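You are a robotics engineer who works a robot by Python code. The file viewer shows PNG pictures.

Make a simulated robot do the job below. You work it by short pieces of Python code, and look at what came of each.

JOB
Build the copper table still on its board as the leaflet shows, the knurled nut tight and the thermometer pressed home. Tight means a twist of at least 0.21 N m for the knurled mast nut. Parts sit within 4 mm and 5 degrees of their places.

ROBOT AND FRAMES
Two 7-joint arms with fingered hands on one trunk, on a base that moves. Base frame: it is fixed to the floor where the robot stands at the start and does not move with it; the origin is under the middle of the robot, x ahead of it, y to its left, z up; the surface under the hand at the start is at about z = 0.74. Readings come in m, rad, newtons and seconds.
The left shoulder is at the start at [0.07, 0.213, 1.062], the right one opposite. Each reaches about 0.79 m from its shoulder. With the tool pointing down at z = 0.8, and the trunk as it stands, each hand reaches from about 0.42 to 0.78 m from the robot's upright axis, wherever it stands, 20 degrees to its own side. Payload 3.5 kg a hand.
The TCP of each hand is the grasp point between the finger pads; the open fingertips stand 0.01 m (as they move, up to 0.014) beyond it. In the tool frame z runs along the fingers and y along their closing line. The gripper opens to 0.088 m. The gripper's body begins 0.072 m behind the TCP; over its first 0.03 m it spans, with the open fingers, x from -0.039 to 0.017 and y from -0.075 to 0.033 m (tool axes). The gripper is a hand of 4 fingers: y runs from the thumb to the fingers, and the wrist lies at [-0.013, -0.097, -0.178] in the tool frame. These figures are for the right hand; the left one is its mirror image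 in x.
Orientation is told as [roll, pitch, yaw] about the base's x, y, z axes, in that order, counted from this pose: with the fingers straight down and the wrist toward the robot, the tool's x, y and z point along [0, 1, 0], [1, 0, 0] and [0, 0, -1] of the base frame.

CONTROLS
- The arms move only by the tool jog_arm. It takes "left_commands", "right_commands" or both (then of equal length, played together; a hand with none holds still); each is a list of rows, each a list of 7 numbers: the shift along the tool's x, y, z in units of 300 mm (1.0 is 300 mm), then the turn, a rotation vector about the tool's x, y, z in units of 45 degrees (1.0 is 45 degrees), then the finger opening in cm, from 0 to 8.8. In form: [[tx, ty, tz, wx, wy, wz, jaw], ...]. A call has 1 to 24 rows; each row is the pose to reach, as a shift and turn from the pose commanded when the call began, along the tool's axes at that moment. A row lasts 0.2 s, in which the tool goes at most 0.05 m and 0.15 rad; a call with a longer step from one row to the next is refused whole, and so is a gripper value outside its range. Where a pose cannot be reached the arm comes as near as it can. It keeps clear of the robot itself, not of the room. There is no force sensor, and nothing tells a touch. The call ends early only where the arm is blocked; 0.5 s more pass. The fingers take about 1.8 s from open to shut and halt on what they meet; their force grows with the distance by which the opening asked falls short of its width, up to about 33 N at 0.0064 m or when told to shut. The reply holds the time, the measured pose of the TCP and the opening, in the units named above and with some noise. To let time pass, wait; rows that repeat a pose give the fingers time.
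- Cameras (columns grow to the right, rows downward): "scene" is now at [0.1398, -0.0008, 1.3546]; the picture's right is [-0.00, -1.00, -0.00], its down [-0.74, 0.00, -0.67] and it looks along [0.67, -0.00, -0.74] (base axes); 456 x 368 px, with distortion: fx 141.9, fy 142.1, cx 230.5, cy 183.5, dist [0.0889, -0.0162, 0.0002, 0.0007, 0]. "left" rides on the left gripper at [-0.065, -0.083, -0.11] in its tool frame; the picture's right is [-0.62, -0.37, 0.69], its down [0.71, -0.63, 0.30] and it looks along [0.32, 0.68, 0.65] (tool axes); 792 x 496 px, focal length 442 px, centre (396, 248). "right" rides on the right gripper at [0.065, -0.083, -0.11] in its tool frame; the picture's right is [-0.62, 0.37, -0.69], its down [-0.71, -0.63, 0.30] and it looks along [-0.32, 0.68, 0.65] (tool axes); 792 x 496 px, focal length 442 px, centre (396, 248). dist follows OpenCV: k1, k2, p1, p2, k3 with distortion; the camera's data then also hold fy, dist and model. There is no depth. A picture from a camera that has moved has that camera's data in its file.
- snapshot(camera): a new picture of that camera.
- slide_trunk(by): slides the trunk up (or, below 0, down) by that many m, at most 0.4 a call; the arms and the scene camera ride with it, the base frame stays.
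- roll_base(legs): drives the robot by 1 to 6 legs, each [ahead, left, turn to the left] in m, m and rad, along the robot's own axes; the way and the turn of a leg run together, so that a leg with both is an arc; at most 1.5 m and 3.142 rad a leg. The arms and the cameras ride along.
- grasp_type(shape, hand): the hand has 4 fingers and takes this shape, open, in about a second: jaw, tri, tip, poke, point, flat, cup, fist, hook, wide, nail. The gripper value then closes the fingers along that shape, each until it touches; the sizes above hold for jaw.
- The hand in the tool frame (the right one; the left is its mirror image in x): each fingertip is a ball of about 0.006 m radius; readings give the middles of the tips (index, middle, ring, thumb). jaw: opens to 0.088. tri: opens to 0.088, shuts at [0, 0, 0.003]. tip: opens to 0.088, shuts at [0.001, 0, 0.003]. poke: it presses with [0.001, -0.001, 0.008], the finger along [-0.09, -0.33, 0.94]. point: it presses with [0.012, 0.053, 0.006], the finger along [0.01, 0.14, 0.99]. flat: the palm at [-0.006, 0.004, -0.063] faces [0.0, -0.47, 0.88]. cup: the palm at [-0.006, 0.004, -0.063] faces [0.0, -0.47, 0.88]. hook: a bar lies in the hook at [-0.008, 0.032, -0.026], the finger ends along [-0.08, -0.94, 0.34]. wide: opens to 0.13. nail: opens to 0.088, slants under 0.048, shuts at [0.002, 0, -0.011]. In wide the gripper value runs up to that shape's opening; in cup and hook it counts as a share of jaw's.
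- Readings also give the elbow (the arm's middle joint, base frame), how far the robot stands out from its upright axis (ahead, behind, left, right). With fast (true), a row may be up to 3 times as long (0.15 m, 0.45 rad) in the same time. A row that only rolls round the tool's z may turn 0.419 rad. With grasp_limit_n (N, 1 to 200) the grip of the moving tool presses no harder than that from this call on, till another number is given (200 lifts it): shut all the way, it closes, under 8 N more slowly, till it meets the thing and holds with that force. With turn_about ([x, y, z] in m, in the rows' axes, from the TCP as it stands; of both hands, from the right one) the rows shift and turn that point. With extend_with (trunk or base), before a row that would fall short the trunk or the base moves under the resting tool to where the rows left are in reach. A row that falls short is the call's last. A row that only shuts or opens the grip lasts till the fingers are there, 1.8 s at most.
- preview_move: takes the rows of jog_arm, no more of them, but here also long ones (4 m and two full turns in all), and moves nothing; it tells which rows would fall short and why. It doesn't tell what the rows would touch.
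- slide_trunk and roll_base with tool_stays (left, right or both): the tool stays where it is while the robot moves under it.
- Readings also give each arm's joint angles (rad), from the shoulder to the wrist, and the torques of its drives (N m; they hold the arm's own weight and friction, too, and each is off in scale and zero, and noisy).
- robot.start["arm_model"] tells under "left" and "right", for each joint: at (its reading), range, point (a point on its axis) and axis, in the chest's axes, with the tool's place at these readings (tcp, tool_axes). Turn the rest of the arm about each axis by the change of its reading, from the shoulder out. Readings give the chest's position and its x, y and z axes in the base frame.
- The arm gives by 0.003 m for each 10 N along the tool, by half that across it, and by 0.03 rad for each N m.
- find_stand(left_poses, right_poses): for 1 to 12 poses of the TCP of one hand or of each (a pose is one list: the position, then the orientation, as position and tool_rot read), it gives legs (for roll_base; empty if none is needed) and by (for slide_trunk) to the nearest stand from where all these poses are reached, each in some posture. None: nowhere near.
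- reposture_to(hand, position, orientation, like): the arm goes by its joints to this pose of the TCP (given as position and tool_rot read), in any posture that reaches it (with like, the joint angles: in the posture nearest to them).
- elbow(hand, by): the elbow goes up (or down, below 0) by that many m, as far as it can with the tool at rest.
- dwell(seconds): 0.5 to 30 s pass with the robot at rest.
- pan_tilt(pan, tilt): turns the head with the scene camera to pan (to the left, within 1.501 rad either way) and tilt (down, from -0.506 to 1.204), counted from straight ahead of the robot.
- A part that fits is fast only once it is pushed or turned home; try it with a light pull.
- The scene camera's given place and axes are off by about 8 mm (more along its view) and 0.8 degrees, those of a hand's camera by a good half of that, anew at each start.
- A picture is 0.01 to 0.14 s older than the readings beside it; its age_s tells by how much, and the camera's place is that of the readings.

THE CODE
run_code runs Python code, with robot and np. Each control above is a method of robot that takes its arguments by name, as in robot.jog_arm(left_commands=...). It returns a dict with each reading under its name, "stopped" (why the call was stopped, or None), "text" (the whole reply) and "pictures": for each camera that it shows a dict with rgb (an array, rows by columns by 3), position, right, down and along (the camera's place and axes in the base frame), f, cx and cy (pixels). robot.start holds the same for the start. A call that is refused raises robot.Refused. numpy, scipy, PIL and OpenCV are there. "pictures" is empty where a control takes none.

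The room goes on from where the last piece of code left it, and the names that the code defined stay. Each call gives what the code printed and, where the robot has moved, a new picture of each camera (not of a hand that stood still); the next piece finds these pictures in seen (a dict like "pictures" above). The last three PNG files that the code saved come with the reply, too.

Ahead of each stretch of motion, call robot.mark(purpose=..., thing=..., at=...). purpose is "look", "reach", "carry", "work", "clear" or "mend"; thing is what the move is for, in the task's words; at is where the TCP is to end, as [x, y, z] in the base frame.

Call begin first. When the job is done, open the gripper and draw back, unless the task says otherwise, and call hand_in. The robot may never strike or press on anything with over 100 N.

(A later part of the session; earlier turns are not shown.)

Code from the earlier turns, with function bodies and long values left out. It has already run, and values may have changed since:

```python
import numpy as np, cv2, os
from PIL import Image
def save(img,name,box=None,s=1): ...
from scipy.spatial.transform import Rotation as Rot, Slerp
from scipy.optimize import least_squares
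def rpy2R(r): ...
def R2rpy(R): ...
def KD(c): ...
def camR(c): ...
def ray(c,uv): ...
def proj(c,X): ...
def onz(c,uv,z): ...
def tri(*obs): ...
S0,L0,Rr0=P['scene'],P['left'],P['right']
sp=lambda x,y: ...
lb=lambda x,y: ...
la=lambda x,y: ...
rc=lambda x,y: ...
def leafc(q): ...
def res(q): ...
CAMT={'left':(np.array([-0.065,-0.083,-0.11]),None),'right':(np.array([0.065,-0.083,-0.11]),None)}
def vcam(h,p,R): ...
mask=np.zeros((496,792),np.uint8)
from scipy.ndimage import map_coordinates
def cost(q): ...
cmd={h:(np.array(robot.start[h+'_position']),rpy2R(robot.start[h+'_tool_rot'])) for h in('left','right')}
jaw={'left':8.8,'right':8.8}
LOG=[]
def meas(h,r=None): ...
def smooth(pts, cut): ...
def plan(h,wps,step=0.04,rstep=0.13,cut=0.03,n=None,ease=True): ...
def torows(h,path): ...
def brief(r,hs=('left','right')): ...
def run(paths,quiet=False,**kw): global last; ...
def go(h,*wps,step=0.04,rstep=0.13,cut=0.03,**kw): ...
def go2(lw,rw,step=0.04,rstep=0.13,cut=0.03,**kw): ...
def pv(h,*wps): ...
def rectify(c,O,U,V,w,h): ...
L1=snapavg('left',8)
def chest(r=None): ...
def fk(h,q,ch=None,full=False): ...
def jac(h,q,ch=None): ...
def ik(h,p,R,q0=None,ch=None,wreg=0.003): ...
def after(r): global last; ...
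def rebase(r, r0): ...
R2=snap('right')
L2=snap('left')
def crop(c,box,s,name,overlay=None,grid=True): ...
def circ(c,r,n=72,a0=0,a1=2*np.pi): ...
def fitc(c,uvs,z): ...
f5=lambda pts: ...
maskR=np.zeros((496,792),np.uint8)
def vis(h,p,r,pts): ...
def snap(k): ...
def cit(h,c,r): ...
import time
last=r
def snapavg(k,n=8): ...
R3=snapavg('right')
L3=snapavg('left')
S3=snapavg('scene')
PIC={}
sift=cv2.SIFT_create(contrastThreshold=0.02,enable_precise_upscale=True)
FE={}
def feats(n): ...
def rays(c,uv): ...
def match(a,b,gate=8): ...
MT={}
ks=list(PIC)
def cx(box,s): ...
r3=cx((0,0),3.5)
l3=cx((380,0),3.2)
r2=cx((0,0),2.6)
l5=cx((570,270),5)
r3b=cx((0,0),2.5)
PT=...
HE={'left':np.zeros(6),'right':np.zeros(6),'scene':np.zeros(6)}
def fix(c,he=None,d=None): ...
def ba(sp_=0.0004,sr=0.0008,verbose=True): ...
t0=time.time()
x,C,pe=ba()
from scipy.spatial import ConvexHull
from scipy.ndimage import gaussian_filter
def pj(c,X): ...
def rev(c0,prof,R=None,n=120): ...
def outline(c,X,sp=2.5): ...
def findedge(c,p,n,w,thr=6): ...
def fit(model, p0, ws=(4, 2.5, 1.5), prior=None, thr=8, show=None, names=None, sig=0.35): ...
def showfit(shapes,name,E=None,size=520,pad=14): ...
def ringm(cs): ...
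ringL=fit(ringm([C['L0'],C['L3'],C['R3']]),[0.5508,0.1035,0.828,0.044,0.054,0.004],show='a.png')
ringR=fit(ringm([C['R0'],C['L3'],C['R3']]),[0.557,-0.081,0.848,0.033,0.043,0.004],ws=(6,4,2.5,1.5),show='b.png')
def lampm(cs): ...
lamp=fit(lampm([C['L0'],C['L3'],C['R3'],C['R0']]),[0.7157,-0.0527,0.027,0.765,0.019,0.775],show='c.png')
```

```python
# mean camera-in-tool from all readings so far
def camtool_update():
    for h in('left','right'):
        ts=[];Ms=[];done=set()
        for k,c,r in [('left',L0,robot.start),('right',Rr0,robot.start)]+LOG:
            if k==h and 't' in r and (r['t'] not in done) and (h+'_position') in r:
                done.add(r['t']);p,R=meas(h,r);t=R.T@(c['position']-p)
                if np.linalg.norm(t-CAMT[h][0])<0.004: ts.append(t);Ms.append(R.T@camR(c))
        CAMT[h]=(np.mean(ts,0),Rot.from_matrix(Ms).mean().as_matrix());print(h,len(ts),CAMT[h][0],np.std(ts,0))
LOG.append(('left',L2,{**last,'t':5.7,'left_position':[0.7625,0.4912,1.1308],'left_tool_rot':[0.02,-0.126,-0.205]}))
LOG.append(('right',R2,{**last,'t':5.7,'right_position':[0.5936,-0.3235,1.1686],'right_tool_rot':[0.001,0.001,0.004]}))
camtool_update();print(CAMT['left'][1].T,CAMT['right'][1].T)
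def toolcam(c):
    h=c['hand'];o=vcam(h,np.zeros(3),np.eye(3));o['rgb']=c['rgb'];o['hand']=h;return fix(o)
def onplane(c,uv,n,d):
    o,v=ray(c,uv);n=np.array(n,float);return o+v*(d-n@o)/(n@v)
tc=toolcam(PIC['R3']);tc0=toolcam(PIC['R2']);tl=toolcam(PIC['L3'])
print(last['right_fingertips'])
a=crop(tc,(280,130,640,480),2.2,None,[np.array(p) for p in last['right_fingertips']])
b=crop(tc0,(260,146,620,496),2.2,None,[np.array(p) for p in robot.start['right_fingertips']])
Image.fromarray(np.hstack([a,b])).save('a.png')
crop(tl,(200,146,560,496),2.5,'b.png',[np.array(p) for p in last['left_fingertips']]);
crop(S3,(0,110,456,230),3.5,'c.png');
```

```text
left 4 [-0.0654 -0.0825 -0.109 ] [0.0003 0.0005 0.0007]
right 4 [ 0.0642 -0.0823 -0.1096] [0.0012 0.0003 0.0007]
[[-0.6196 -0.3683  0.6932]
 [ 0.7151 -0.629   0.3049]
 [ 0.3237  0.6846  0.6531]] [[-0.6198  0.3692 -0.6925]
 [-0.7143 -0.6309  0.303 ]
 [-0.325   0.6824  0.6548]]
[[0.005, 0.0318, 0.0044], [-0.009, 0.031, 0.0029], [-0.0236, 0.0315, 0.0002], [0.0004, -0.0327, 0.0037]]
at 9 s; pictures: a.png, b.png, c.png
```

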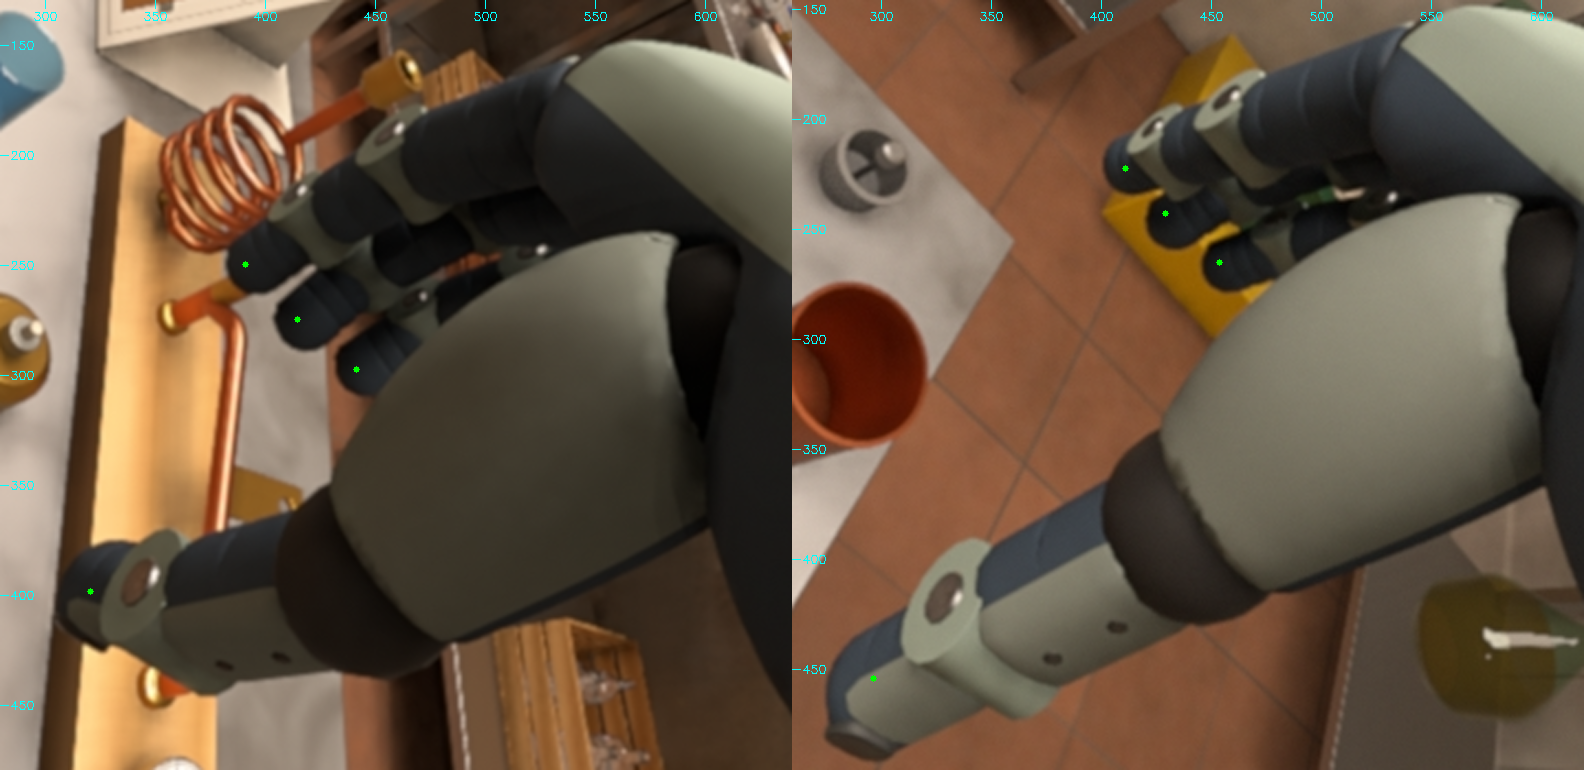

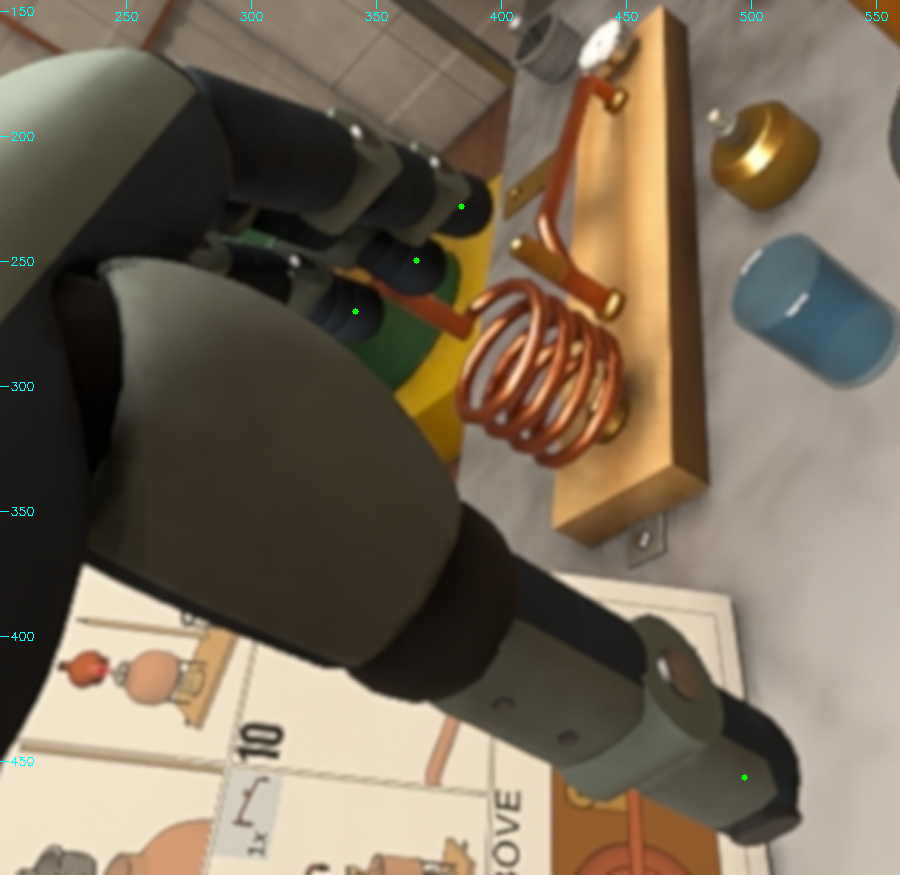

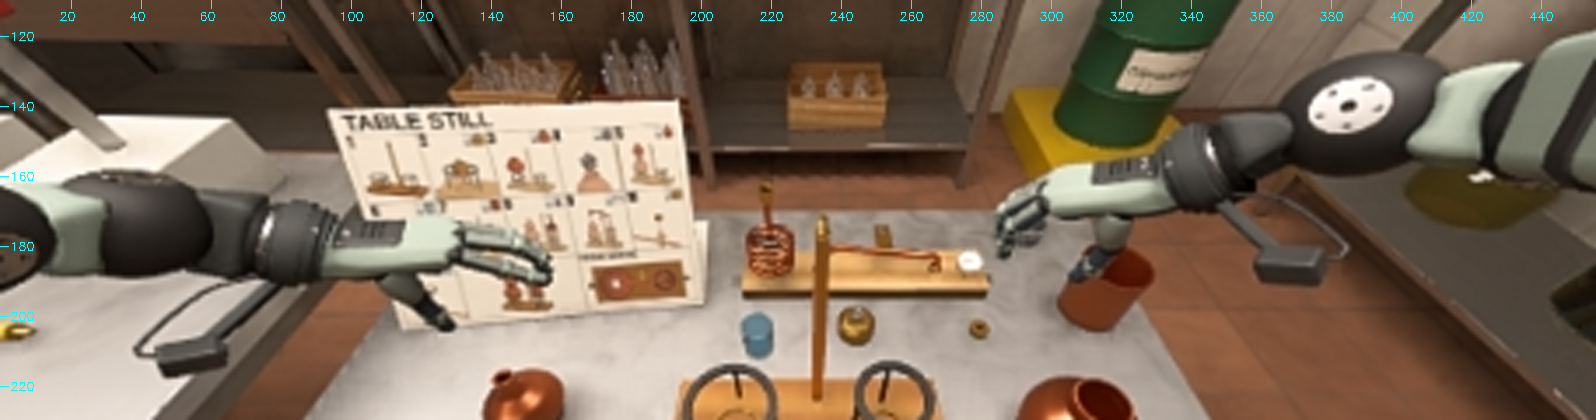

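```python
fa=cx((280,130),2.2);fb=lambda x,y:cx((260,146),2.2)(x-792,y)
for n,c,u in(('DIP5',tc,fa(294,196)),('PIP5',tc,fa(388,133)),('MCP5',tc,fa(575,62)),('DIP9',tc0,fb(1152,130)),('PIP9',tc0,fb(1226,99))):
    print(n,[onplane(c,u,[1,0,0],xx) for xx in(0.011,0.014)])
for n,c,u in(('thIP5',tc,fa(140,582)),('thIP9',tc0,fb(943,598)),('thMP5',tc,fa(350,590)),('thMP9',tc0,fb(1180,535))):
    print(n,[onplane(c,u,[1,0,0],xx) for xx in(-0.003,0,0.004,0.008)])
def sph(c0,r,n=400):
    i=np.arange(n)+.5;z=1-2*i/n;a=i*2.399963;s=np.sqrt(1-z*z);return np.array(c0)+r*np.c_[s*np.cos(a),s*np.sin(a),z]
def tipfit(c,tips,dirn):
    out=[]
    for t in tips:
        o=np.array(c['position']);v=np.array(t)-o;v/=np.linalg.norm(v);e1=np.cross(v,[0,0,1]);e1/=np.linalg.norm(e1);e2=np.cross(v,e1)
        a=np.linspace(0,2*np.pi,90)[:,None];ring=np.cos(a)*e1+np.sin(a)*e2
        m=lambda p:[(c,np.array(t)+p[0]*e1+p[1]*e2+p[2]*ring,lambda a,b:b@np.array(dirn)>0.1)]
        p=fit(m,[0,0,0.006],ws=(4,2.5,1.5),prior=[.003,.003,.0005]);out.append((np.array(t),pj(c,np.array(t)+p[0]*e1+p[1]*e2)[0]));print('   offset tool mm',(p[0]*e1+p[1]*e2)*1e3)
    return out
tipsR=tipfit(tc,last['right_fingertips'][:3],[-0.75,0.66])+tipfit(tc0,robot.start['right_fingertips'][:3],[-0.75,0.66])
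tipsL=tipfit(toolcam(PIC['L1']),last['left_fingertips'][:3],[0.75,0.66])
```

```text
DIP5 [array([ 0.011 ,  0.036 , -0.0106]), array([ 0.014 ,  0.0287, -0.0165])]
PIP5 [array([ 0.011 ,  0.043 , -0.0284]), array([ 0.014 ,  0.0352, -0.0333])]
MCP5 [array([ 0.011 ,  0.0359, -0.0627]), array([ 0.014 ,  0.0286, -0.0655])]
DIP9 [array([ 0.011 ,  0.0444, -0.012 ]), array([ 0.014 ,  0.0366, -0.0178])]
PIP9 [array([ 0.011 ,  0.0421, -0.0291]), array([ 0.014 ,  0.0344, -0.0339])]
thIP5 [array([-0.003 , -0.0294, -0.001 ]), array([ 0.   , -0.032, -0.006]), array([ 0.004 , -0.0356, -0.0128]), array([ 0.008 , -0.0391, -0.0195])]
thIP9 [array([-0.003 , -0.037 ,  0.0004]), array([ 0.    , -0.0393, -0.0047]), array([ 0.004 , -0.0423, -0.0115]), array([ 0.008 , -0.0454, -0.0184])]
thMP5 [array([-0.003 , -0.0344, -0.0399]), array([ 0.    , -0.0368, -0.0431]), array([ 0.004 , -0.04  , -0.0474]), array([ 0.008 , -0.0432, -0.0518])]
thMP9 [array([-0.003 , -0.0317, -0.038 ]), array([ 0.    , -0.0342, -0.0413]), array([ 0.004 , -0.0376, -0.0458]), array([ 0.008 , -0.041 , -0.0502])]
fit [-0.0004 -0.0025  0.0051] sd mm [0.1  0.18 0.12] med [(8, 0.22)]
   offset tool mm [ 0.3095 -1.6924  1.9096]
fit [-0.0004  0.0016  0.0058] sd mm [0.07 0.12 0.09] med [(18, 0.11)]
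   offset tool mm [-0.8886  0.6641 -1.2497]
fit [0.0013 0.0012 0.0064] sd mm [0.09 0.16 0.11] med [(19, 0.51)]
   offset tool mm [ 0.6325  1.3201 -0.9295]
fit [0.     0.0016 0.0058] sd mm [0.06 0.14 0.1 ] med [(16, 0.09)]
   offset tool mm [-0.3506  0.8904 -1.262 ]
fit [-0.002   0.0012  0.0057] sd mm [0.07 0.14 0.11] med [(16, 0.07)]
   offset tool mm [-2.0745 -0.2533 -0.9742]
fit [0.0002 0.0028 0.0069] sd mm [0.1  0.14 0.11] med [(16, 0.25)]
   offset tool mm [-0.597   1.4505 -2.2738]
fit [-0.0001  0.      0.0056] sd mm [0.07 0.14 0.11] med [(15, 0.07)]
   offset tool mm [-0.0681  0.0398 -0.013 ]
fit [0.0009 0.0003 0.0059] sd mm [0.09 0.25 0.21] med [(13, 0.19)]
   offset tool mm [ 0.862  -0.2202 -0.2591]
fit [0.0001 0.0002 0.0055] sd mm [0.08 0.14 0.1 ] med [(15, 0.13)]
   offset tool mm [ 0.1605  0.0435 -0.1699]
at 9 s; pictures: none, as the robot has not moved
```

```python
ZT=0.741;ZB=0.757
def cylm(cs,z0=None,keep=None):
    def m(p):
        x,y,r,z1=p[:4];return [(c,rev((x,y),[(p[4] if z0 is None else z0,r),(z1,r)]),keep) for c in cs]
    return m
print(tri((C['L3'],l3(468,866)),(C['R3'],r3(975,573))))
glass=fit(cylm([C['L0'],C['L3'],C['R3']],ZT),[0.683,0.066,0.02,0.791],ws=(7,4,2.5,1.5),show='a.png')
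print(tri((C['R0'],rc(1040,687)),(C['R2'],r2(750,810))))
can=fit(cylm([C['R0'],C['R2'],C['L3']],ZT),[0.757,-0.385,0.038,0.84],ws=(8,4,2.5,1.5),show='b.png')
print(tri((C['R0'],rc(564,843)),(C['R2'],r2(128,1100))))
def potm(cs):
    def m(p):
        x,y,a,b,zc,zt,ro,ri=p;t=np.linspace(-1.1,1.1,21);o=[]
        for c in cs:
            o.append((c,rev((x,y),list(zip(zc+b*np.sin(t),a*np.cos(t))),n=60),None))
            o+=[(c,circ([x,y,zt],ro,90),None),(c,circ([x,y,zt],ri,90),None)]
        return o
    return m
q=tri((C['R0'],rc(564,843)),(C['R2'],r2(128,1100)))[0]
pot=fit(potm([C['R0'],C['R2'],C['L3']]),[q[0],q[1],0.065,0.055,0.79,q[2],0.028,0.024],ws=(7,4,2,1.5),show='c.png',prior=[.01,.01,.01,.01,.01,.01,.002,.002])
```

```text
(array([0.6827, 0.0885, 0.7719]), [0.0002, 0.0002])
fit [0.679  0.0535 0.031  0.7792] sd mm [0.2  0.27 0.25 0.31] med [(2, 1.66), (20, 0.83), (15, 0.43)]
(array([ 0.7595, -0.3997,  0.853 ]), [0.0004, 0.0004])
fit [ 0.7685 -0.4035  0.0418  0.8443] sd mm [0.1  0.07 0.06 0.18] med [(103, 0.2), (119, 0.25), (46, 0.53)]
(array([ 0.5569, -0.3031,  0.853 ]), [0.0001, 0.0001])
fit [ 0.5566 -0.3039  0.0633  0.061   0.7823  0.8524  0.0277  0.0277] sd mm [0.04 0.04 0.05 0.23 0.13 0.13 0.03 0.03] med [(149, 0.4), (72, 0.28), (72, 0.28), (66, 1.06), (92, 0.56), (92, 0.56), (63, 0.99), (10, 1.0), (10, 1.0)]
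at 9 s; pictures: a.png, b.png, c.png
```

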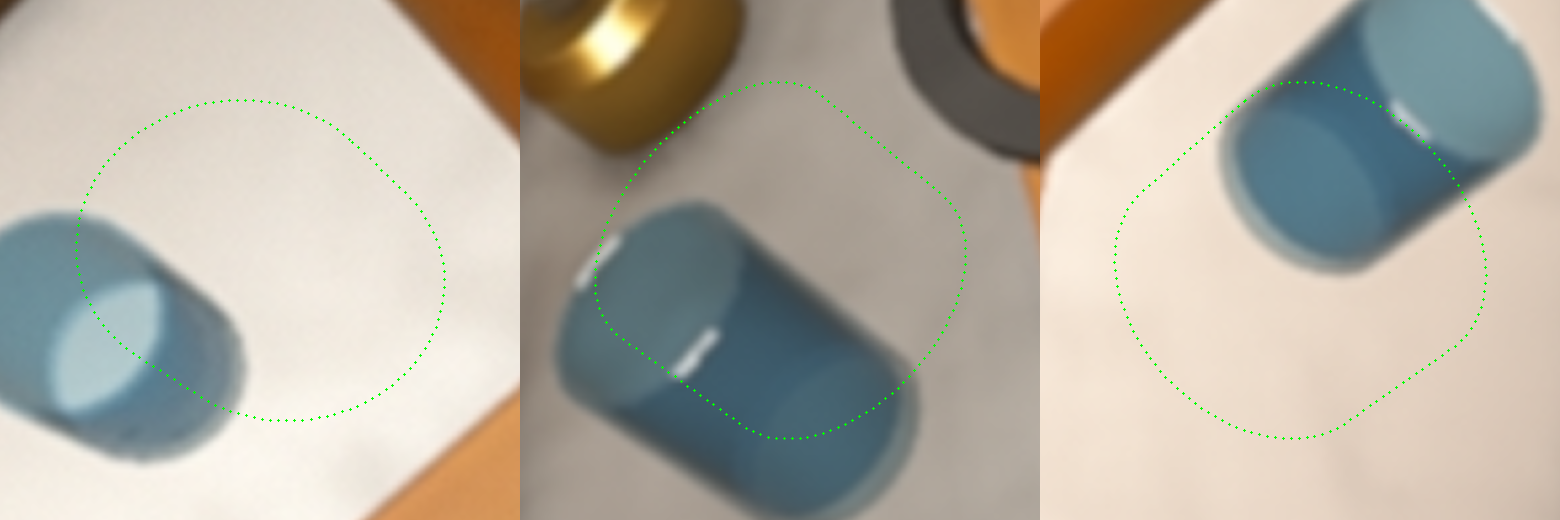

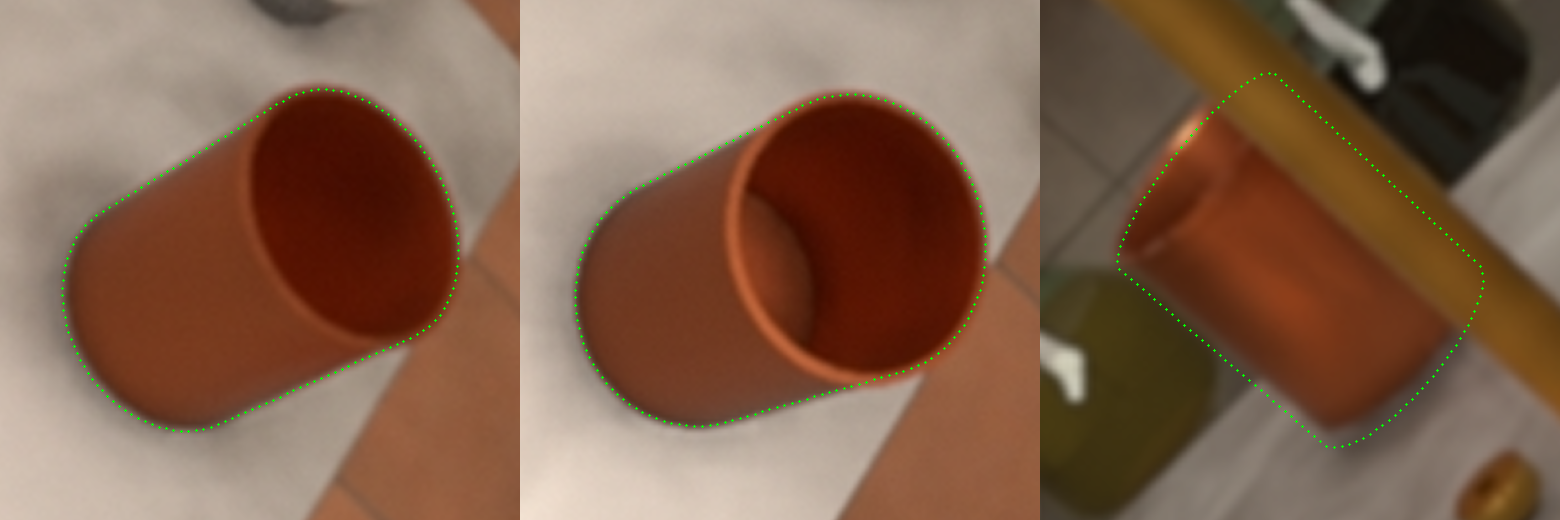

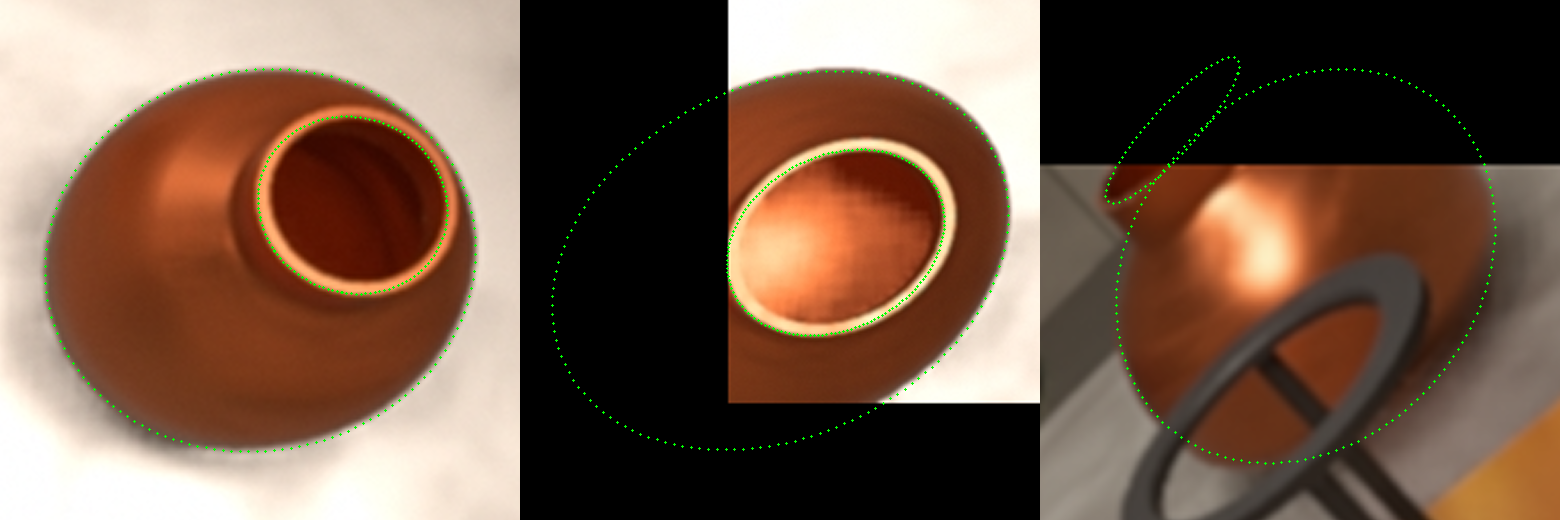

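```python
glass=fit(cylm([C['L0'],C['L3'],C['R3']],ZT),[0.683,0.0885,0.021,0.796],ws=(4,2.5,1.5),show='a.png')
def canm(cs):
    def m(p):
        x,y,r,z1,r0,z0=p;return [(c,rev((x,y),[(ZT,r0),(z0,r),(z1,r)]),None) for c in cs]
    return m
can=fit(canm([C['R0'],C['R2'],C['L3']]),[0.764,-0.402,0.042,0.85,0.032,0.752],ws=(3,2,1.5),show='b.png',prior=[.01,.01,.01,.01,.005,.005])
def potrim(cs):
    def m(p):
        x,y,zt,ro,ri=p;o=[]
        for c in cs: o+=[(c,circ([x,y,zt],ro,90),None),(c,circ([x,y,zt],ri,90),None)]
        return o
    return m
potr=fit(potrim([C['R0'],C['R2']]),[0.5569,-0.3031,0.853,0.0295,0.026],ws=(1.5,1.2))
def scm(p):
    c=fix(S3,p*[1,1,1,1,1,1]);c['_f']=S3f;t=np.linspace(-1.1,1.1,21)
    o=[(c,rev(r[:2],[(r[2],r[4]),(r[2]-.004,r[4])]),None) for r in(ringL,ringR)]+[(c,circ([*r[:2],r[2]-.002],r[3]),None) for r in(ringL,ringR)]
    o+=[(c,rev(lamp[:2],[(ZT,.026),(.766,.026),(.774,.02)]),None),(c,rev(glass[:2],[(ZT,glass[2]),(glass[3],glass[2])]),None),(c,rev(can[:2],[(ZT,can[4]),(can[5],can[2]),(can[3],can[2])]),None)]
    o+=[(c,rev(pot[:2],list(zip(pot[4]+pot[3]*np.sin(t),pot[2]*np.cos(t))),n=40),None)]
    return o
S3f=gaussian_filter(S3['rgb'].astype(float),(0.4,0.4,0))
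sv=cx((0,110),3.5)
ob=[([0.8229,-0.2316,0.7866],sv(969,261)),([0.7186,-0.2325,0.752],sv(980,329)),([0.717,-0.0526,0.76],sv(856,326)),([0.683,0.0885,0.77],sv(758,335)),([0.7709,0.1204,0.7424],sv(742,297)),([0.7845,-0.2578,0.7429],sv(988,297))]
o=least_squares(lambda p:np.r_[(pj(fix(S3,p),np.array([a for a,b in ob]))-np.array([b for a,b in ob])).ravel()/0.4,p/([.006]*3+[.01]*3)],np.zeros(6));print(o.x,o.fun[:12]*.4)
HE['scene']=fit(scm,o.x,ws=(1.5,1.0),prior=[.006]*3+[.01]*3)
SC=fix(S3)
def helmm(cs):
    def m(p):
        x,y,a,b,zc=p;t=np.linspace(-1.0,1.0,15);return [(c,rev((x,y),list(zip(zc+b*np.sin(t),a*np.cos(t))),n=40),None) for c in cs]
    return m
print(onz(SC,(149.5,226.5),0.785))
crop(SC,(125,150,345,265),7,'c.png',[outl for outl in [circ([*ringL[:3]],ringL[4],36),circ([*ringR[:3]],ringR[4],36),circ(potr[:3],potr[3],24),circ([*can[:2],can[3]],can[2],24)]]);
```

```text
fit [0.6838 0.0882 0.0218 0.7973] sd mm [0.06 0.07 0.05 0.12] med [(63, 0.48), (80, 0.51), (72, 0.4)]
fit [ 0.7653 -0.4023  0.0417  0.8482  0.0286  0.7476] sd mm [0.15 0.08 0.05 0.23 0.65 0.28] med [(102, 0.2), (119, 0.12), (49, 0.63)]
fit [ 0.5584 -0.3037  0.8529  0.0295  0.0261] sd mm [0.04 0.03 0.15 0.02 0.02] med [(73, 0.09), (68, 0.26), (104, 0.12), (103, 0.14)]
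[-0.0068 -0.0028  0.0007  0.0066 -0.015  -0.0191] [ 0.479  -0.3392  0.0128 -0.0456  0.0102 -0.8194 -0.357   0.4925  0.2995  0.5361 -0.562   0.1151]
fit [-0.01   -0.0104 -0.0071 -0.0025 -0.0115 -0.0213] sd mm [1.3  1.59 0.82 2.62 1.84 1.1 ] med [(34, 0.11), (29, 0.1), (27, 0.23), (22, 0.26), (14, 0.21), (16, 0.19), (32, 0.12), (44, 0.2)]
[0.5652 0.3572 0.785 ]
at 9 s; pictures: a.png, b.png, c.png
```

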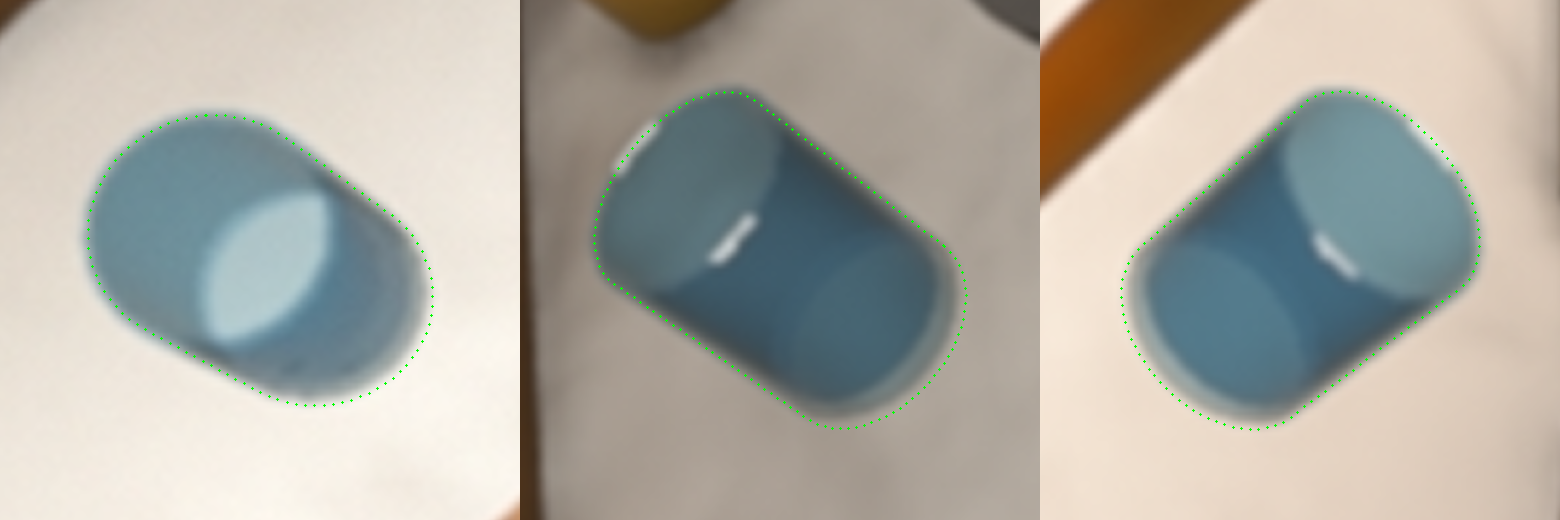

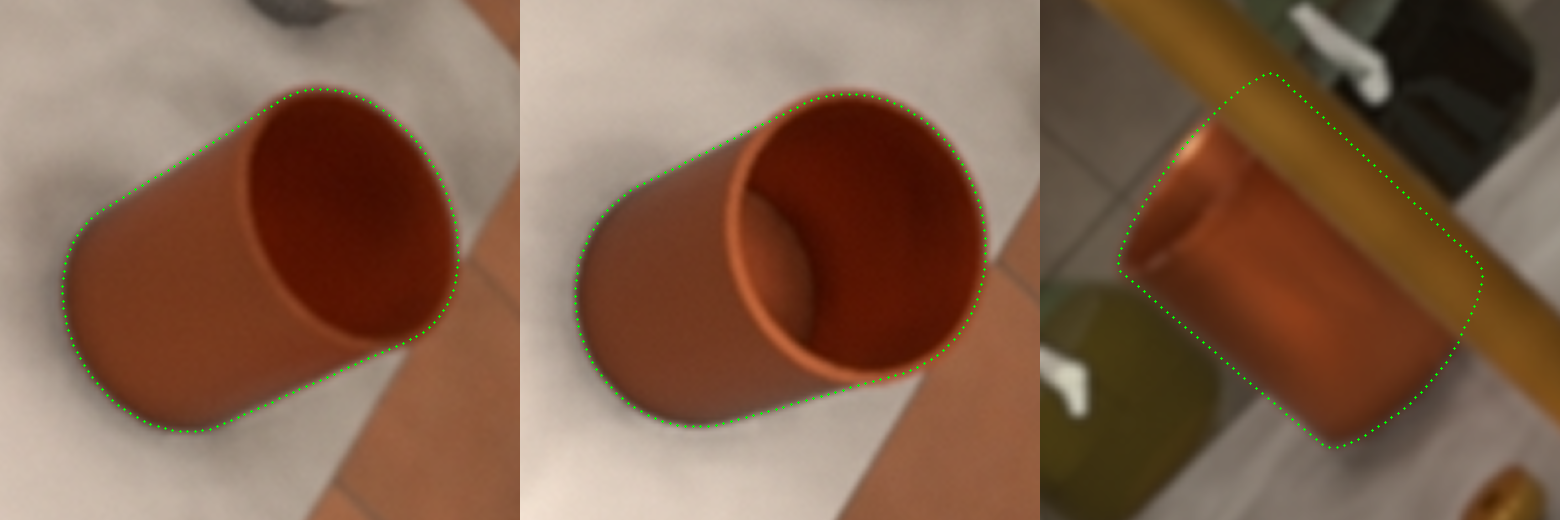

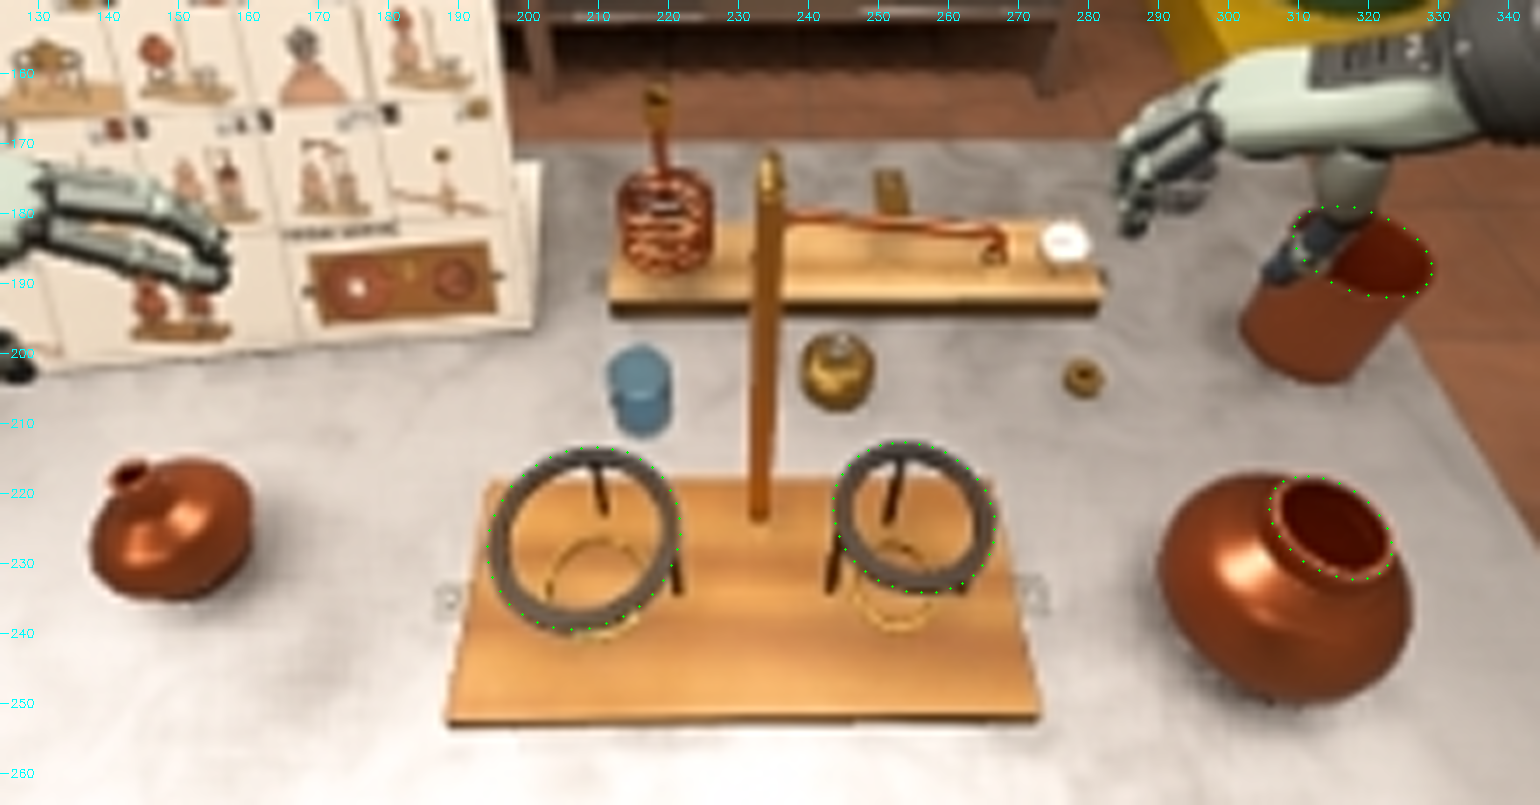

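```python
print('stud',tri((C['L0'],lb(596,618)),(SC,cx((125,150),7)(770,160))),'coil',tri((C['L0'],lb(98,638)),(C['R3'],cx((280,130),2.2)(408,70))))
OBS={'mast':(0.601,0.013,0,0.009,0.757,1.05),'ringL':(0.5507,0.1042,0.044,0.054,0.8256,0.8296),'ringR':(0.5567,-0.0809,0.034,0.0445,0.8466,0.8506),
'lamp':(0.717,-0.0526,0,0.026,0.741,0.774),'glass':(0.6838,0.0882,0,0.022,0.741,0.797),'can':(0.765,-0.402,0,0.042,0.741,0.852),'pot':(0.558,-0.3035,0,0.063,0.741,0.825),'potneck':(0.558,-0.3035,0,0.0295,0.82,0.853),
'helm':(0.565,0.357,0,0.047,0.741,0.81),'helmtop':(0.565,0.357,0,0.012,0.80,0.845),'coil':(0.812,0.075,0,0.033,0.766,0.84),'coiltop':(0.812,0.075,0,0.01,0.84,0.92),'well':(0.814,0.003,0,0.007,0.766,0.836),
'thermo':(0.823,-0.2316,0,0.018,0.766,0.787),'nut':(0.7186,-0.2325,0,0.014,0.741,0.757),'basket':(0.919,-0.352,0,0.027,0.741,0.80),'table':(0.7,0,0,0.6,0.70,0.741),
'legL1':(0.6003,0.1055,0,0.003,0.757,0.826),'legL2':(0.5444,0.1533,0,0.003,0.757,0.826),'legL3':(0.5475,0.0545,0,0.003,0.757,0.826),
'legR1':(0.597,-0.080,0,0.003,0.757,0.847),'legR2':(0.5546,-0.121,0,0.003,0.757,0.847),'legR3':(0.552,-0.041,0,0.003,0.757,0.847)}
BOX={'board':([0.554,0.0135,0.749],[0.071,0.166,0.008],0.034),'rack':([0.817,-0.068,0.7535],[0.04,0.19,0.0125],0.034),'pipe':([0.817,-0.09,0.805],[0.005,0.095,0.02],0.034)}
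def handsph(h,w):
    t=w/2+0.006;S=[];pip=0.031+0.008*min(t,0.032)/0.032
    def seg(a,b,ra,rb,n,nm):
        for s in np.linspace(0,1,n): S.append((*(np.array(a)*(1-s)+np.array(b)*s),ra*(1-s)+rb*s,nm))
    for x,z,nm in((0.005,0.003,'index'),(-0.009,0.003,'middle'),(-0.023,0,'ring')):
        tip=(x,t,z);pp=(x,pip,-0.030);dip=(x,(t+pip)/2+0.004*(t<0.035),-0.013)
        seg(tip,dip,.006,.007,3,nm);seg(dip,pp,.007,.008,3,nm);seg(pp,(x,0.023,-0.057),.008,.011,4,nm)
        seg((x,0.023,-0.057),(x*0.6-0.005,-0.035,-0.105),.012,.02,5,'palm')
    seg((0,-t,0.002),(-0.001,-(0.4*t+0.022 if t>0.02 else 0.75*t+0.013),-0.014),.006,.008,3,'thumb');seg(S[-1][:3],(-0.002,-0.036,-0.043),.008,.010,4,'thumb');seg((-0.002,-0.036,-0.043),(-0.003,-0.03,-0.08),.011,.018,4,'thenar')
    seg((-0.0126,-0.06,-0.128),(-0.0126,-0.097,-0.178),.034,.042,3,'wrist')
    seg((0.068,-0.09,-0.117),(0.068,-0.09,-0.117),.03,.03,1,'cam');seg((0.068,-0.09,-0.117),(0.01,-0.065,-0.13),.012,.012,4,'cam')
    A=np.array([s[:4] for s in S]);
    if h=='left': A[:,0]*=-1
    return A,[s[4] for s in S]
def clear(h,p,R,w,q=None,skip=(),extra=None,ch=None):
    A,nm=handsph(h,w);X=A[:,:3]@R.T+p;r=A[:,3];nm=list(nm)
    if q is not None:
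        _,_,pts,_=fk(h,q,ch,True)
        F=np.vstack([np.linspace(pts[5],pts[4],3),np.linspace(pts[4],pts[3],6)]);X=np.vstack([X,F]);r=np.r_[r,[0.047]*9];nm+=['arm']*9
    if extra is not None:
        X=np.vstack([X,extra[:,:3]@R.T+p]);r=np.r_[r,extra[:,3]];nm+=['held']*len(extra)
    out={}
    for k,(x,y,ri,ro,z0,z1) in OBS.items():
        if k in skip: continue
        rho=np.hypot(X[:,0]-x,X[:,1]-y);a=np.maximum(rho-ro,(ri-rho) if ri>0 else -1);b=np.maximum(X[:,2]-z1,z0-X[:,2])
        d=np.hypot(np.maximum(a,0),np.maximum(b,0))+np.minimum(np.maximum(a,b),0)-r;i=d.argmin();out[k]=(d[i],nm[i])
    for k,(c,e,yw) in BOX.items():
        if k in skip: continue
        Y=np.abs((X-c)@Rot.from_euler('z',yw).as_matrix())-e;d=np.linalg.norm(np.maximum(Y,0),axis=1)+np.minimum(Y.max(1),0)-r;i=d.argmin();out[k]=(d[i],nm[i])
    return out
def check(h,path,skip=(),extra=None,lim=0.03,q=None,w=None,ch=None):
    q=np.array(last[h+'_joint angles'] if q is None else q);best={};me=0;mm=9
    for i,(p,R,j) in enumerate(path):
        q,e,m=ik(h,p,R,q,ch);me=max(me,e);mm=min(mm,m)
        for k,v in clear(h,p,R,(j/100 if w is None else w),q,skip,extra,ch).items():
            if k not in best or v[0]<best[k][0]: best[k]=(v[0],v[1],i)
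    print('rows',len(path),'ik err',round(me,4),'limit margin',round(mm,2),'q end',q.round(2),[(k,round(v[0]*1e3),v[1],v[2]) for k,v in sorted(best.items(),key=lambda a:a[1][0]) if v[0]<lim])
    return q
def campose(h,c):
    t,M=CAMT[h];R=camR(c)@M.T;return c['position']-R@t,R
def sync(h,wgt=1.0):
    c=robot.snapshot(camera=h)['pictures'][h];p,R=campose(h,c);p2,R2_=meas(h)
    p=0.7*p+0.3*p2;R=Rot.from_matrix([R,R2_]).mean(weights=[.7,.3]).as_matrix()
    d=p-cmd[h][0];dr=Rot.from_matrix(R@cmd[h][1].T).as_rotvec()
    cmd[h]=(cmd[h][0]+wgt*d,Rot.from_rotvec(wgt*dr).as_matrix()@cmd[h][1]);print('sync',h,(d*1e3).round(1),(dr*1e3).round(1))
sync('left');sync('right')
def Rt(yaw,tx=0,ty=0): return rpy2R([0,0,yaw])@Rot.from_euler('xy',[tx,ty]).as_matrix()
for tx in(-0.09,0,0.09):
    for ty in(-0.14,0,0.14):
        R=Rt(0.4,tx,ty);p=np.array([0.5507,0.1042,0.797])-R@[-0.002,0,0.003]
        print(tx,ty,R2rpy(R).round(2),[(round(clear('right',p+[0,0,dz],R,0.02)['ringL'][0]*1e3,1),clear('right',p+[0,0,dz],R,0.02)['ringL'][1]) for dz in(0,0.005)])
```

```text
stud (array([0.6015, 0.0051, 1.0759]), [0.0001, 0.0001]) coil (array([0.8111, 0.0784, 0.9344]), [0.0003, 0.0003])
sync left [-1.2  1.1  1.3] [2.7 1.  1.7]
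sync right [-3.   3.   1.3] [-4.5  1.5 -1. ]
-0.09 -0.14 [-0.14 -0.09  0.41] [(np.float64(-1.1), 'thumb'), (np.float64(0.4), 'thumb')]
-0.09 0 [ 0.   -0.09  0.4 ] [(np.float64(-1.3), 'ring'), (np.float64(-0.1), 'ring')]
-0.09 0.14 [ 0.14 -0.09  0.39] [(np.float64(-5.0), 'ring'), (np.float64(-2.2), 'ring')]
0 -0.14 [-0.14  0.    0.4 ] [(np.float64(-1.8), 'ring'), (np.float64(-0.1), 'ring')]
0 0 [0.  0.  0.4] [(np.float64(-4.8), 'ring'), (np.float64(-2.0), 'ring')]
0 0.14 [0.14 0.   0.4 ] [(np.float64(-7.2), 'ring'), (np.float64(-5.7), 'ring')]
0.09 -0.14 [-0.14  0.09  0.39] [(np.float64(-5.3), 'ring'), (np.float64(-3.3), 'index')]
0.09 0 [-0.    0.09  0.4 ] [(np.float64(-7.3), 'ring'), (np.float64(-5.8), 'ring')]
0.09 0.14 [0.14 0.09 0.41] [(np.float64(-5.9), 'ring'), (np.float64(-9.1), 'ring')]
at 9 s; pictures: none, as the robot has not moved
```

```python
OBS['mast']=(0.601,0.011,0,0.010,0.757,1.076);OBS['coiltop']=(0.811,0.078,0,0.01,0.84,0.935)
Rl=Rt(1.3,-0.06,-0.10)
pl=np.array([0.7168,-0.0526,0.7805])-Rl@[-0.002,0,0.003]
w=[(pl+[-0.01,-0.02,0.10],Rl,3.6),(pl+[0,0,0.03],Rl,3.2)]
check('right',plan('right',w)+[(pl,Rl,3.2)],lim=0.05)
robot.mark(purpose='reach',thing='lamp',at=list(map(float,pl)))
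def shape(s,h):
    global last
    r=robot.grasp_type(shape=s,hand=h);last=r;jaw[h]=13.0 if s=='wide' else 8.8;print(s,r[h+'_gripper_width'],r[h+'_fingertips'],r['stopped'])
shape('tri','right')
r=go('right',*w);print(r['right_fingertips'])
R4=snapavg('right',4);L4=snapavg('left',4)
sync('right',0)
```

```text
rows 10 ik err 0.0 limit margin 0.2 q end [ 1.99 -0.19 -0.27  1.35 -0.93 -0.1  -0.83] [('lamp', 0, 'thumb', 9), ('ringR', 15, 'cam', 9), ('legR1', 30, 'cam', 9), ('table', 33, 'thumb', 9), ('rack', 34, 'ring', 9), ('legR2', 38, 'cam', 9)]
tri 0.0796 [[0.0074, 0.0493, 0.0024], [-0.0073, 0.0495, 0.0033], [-0.0207, -0.0055, -0.0444], [-0.0002, -0.0498, 0.0009]] None
t 12.6 stopped None
right [0.7103, -0.052, 0.8148] [-0.098, -0.061, 1.312] w 0.03 err mm [-4.2  0.2  1.5] q [2.094, -0.194, -0.258, 1.424, -0.949, -0.129, -0.833] tq [17.27, 0.79, -1.96, -3.84, -0.73, 0.37, 0.02]
[[0.0071, 0.0181, 0.003], [-0.0086, 0.019, 0.0016], [-0.0207, -0.0059, -0.0471], [0.0014, -0.018, 0.0018]]
sync right [-3.9 -0.4  3.2] [3.4 1.8 6.7]
at 13 s; pictures: scene, right
```

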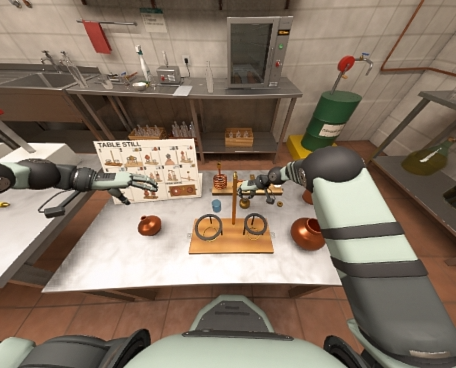

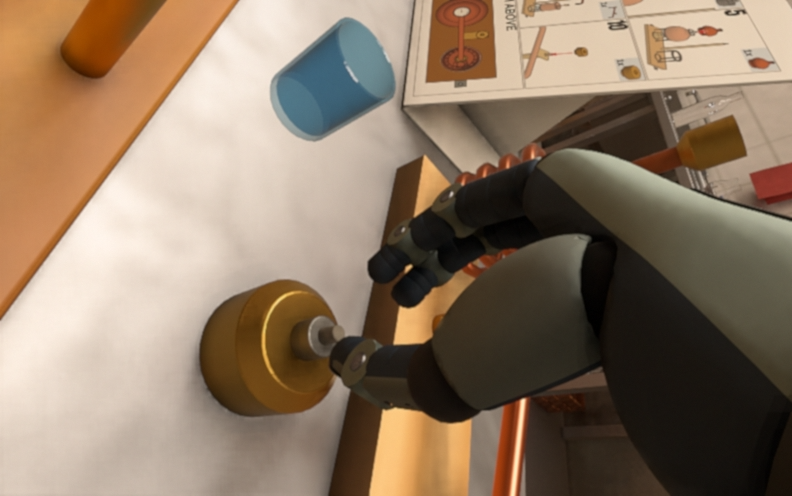

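```python
R4c=fix(R4);L4c=fix(L4)
def lampm2(cs):
    def m(p):
        x,y,z0,r,z1,r2,z2=p;return [(c,rev((x,y),[(z0,r),(z1,r),(z2,r2)]),(lambda a,b:a[:,0]<325) if c is R4c else None) for c in cs]
    return m
lamp2=fit(lampm2([R4c]),[0.7168,-0.0526,0.741,0.026,0.766,0.020,0.774],ws=(8,5,3,2),prior=[.01,.01,.0005,.0003,.003,.002,.003])
lx,ly=lamp2[:2]
crop(R4c,(190,220,450,430),5,'a.png',[circ([lx,ly,z],r,48) for z,r in((lamp2[2],lamp2[3]),(lamp2[4],lamp2[3]),(lamp2[6],lamp2[5]),(lamp2[6],0.008),(0.784,0.008),(0.793,0.003))])
p,R=campose('right',R4);A,nm=handsph('right',0.026)
crop(L4c,(360,20,620,260),5,'b.png',[(np.array(last['right_fingertips'])@R.T+p,(255,0,0))]);
```

```text
fit [ 0.7174 -0.0517  0.7415  0.0272  0.7667  0.02    0.774 ] sd mm [0.28 0.2  0.48 0.08 0.42 2.   3.  ] med [(115, 0.1)]
at 13 s; pictures: a.png, b.png
```

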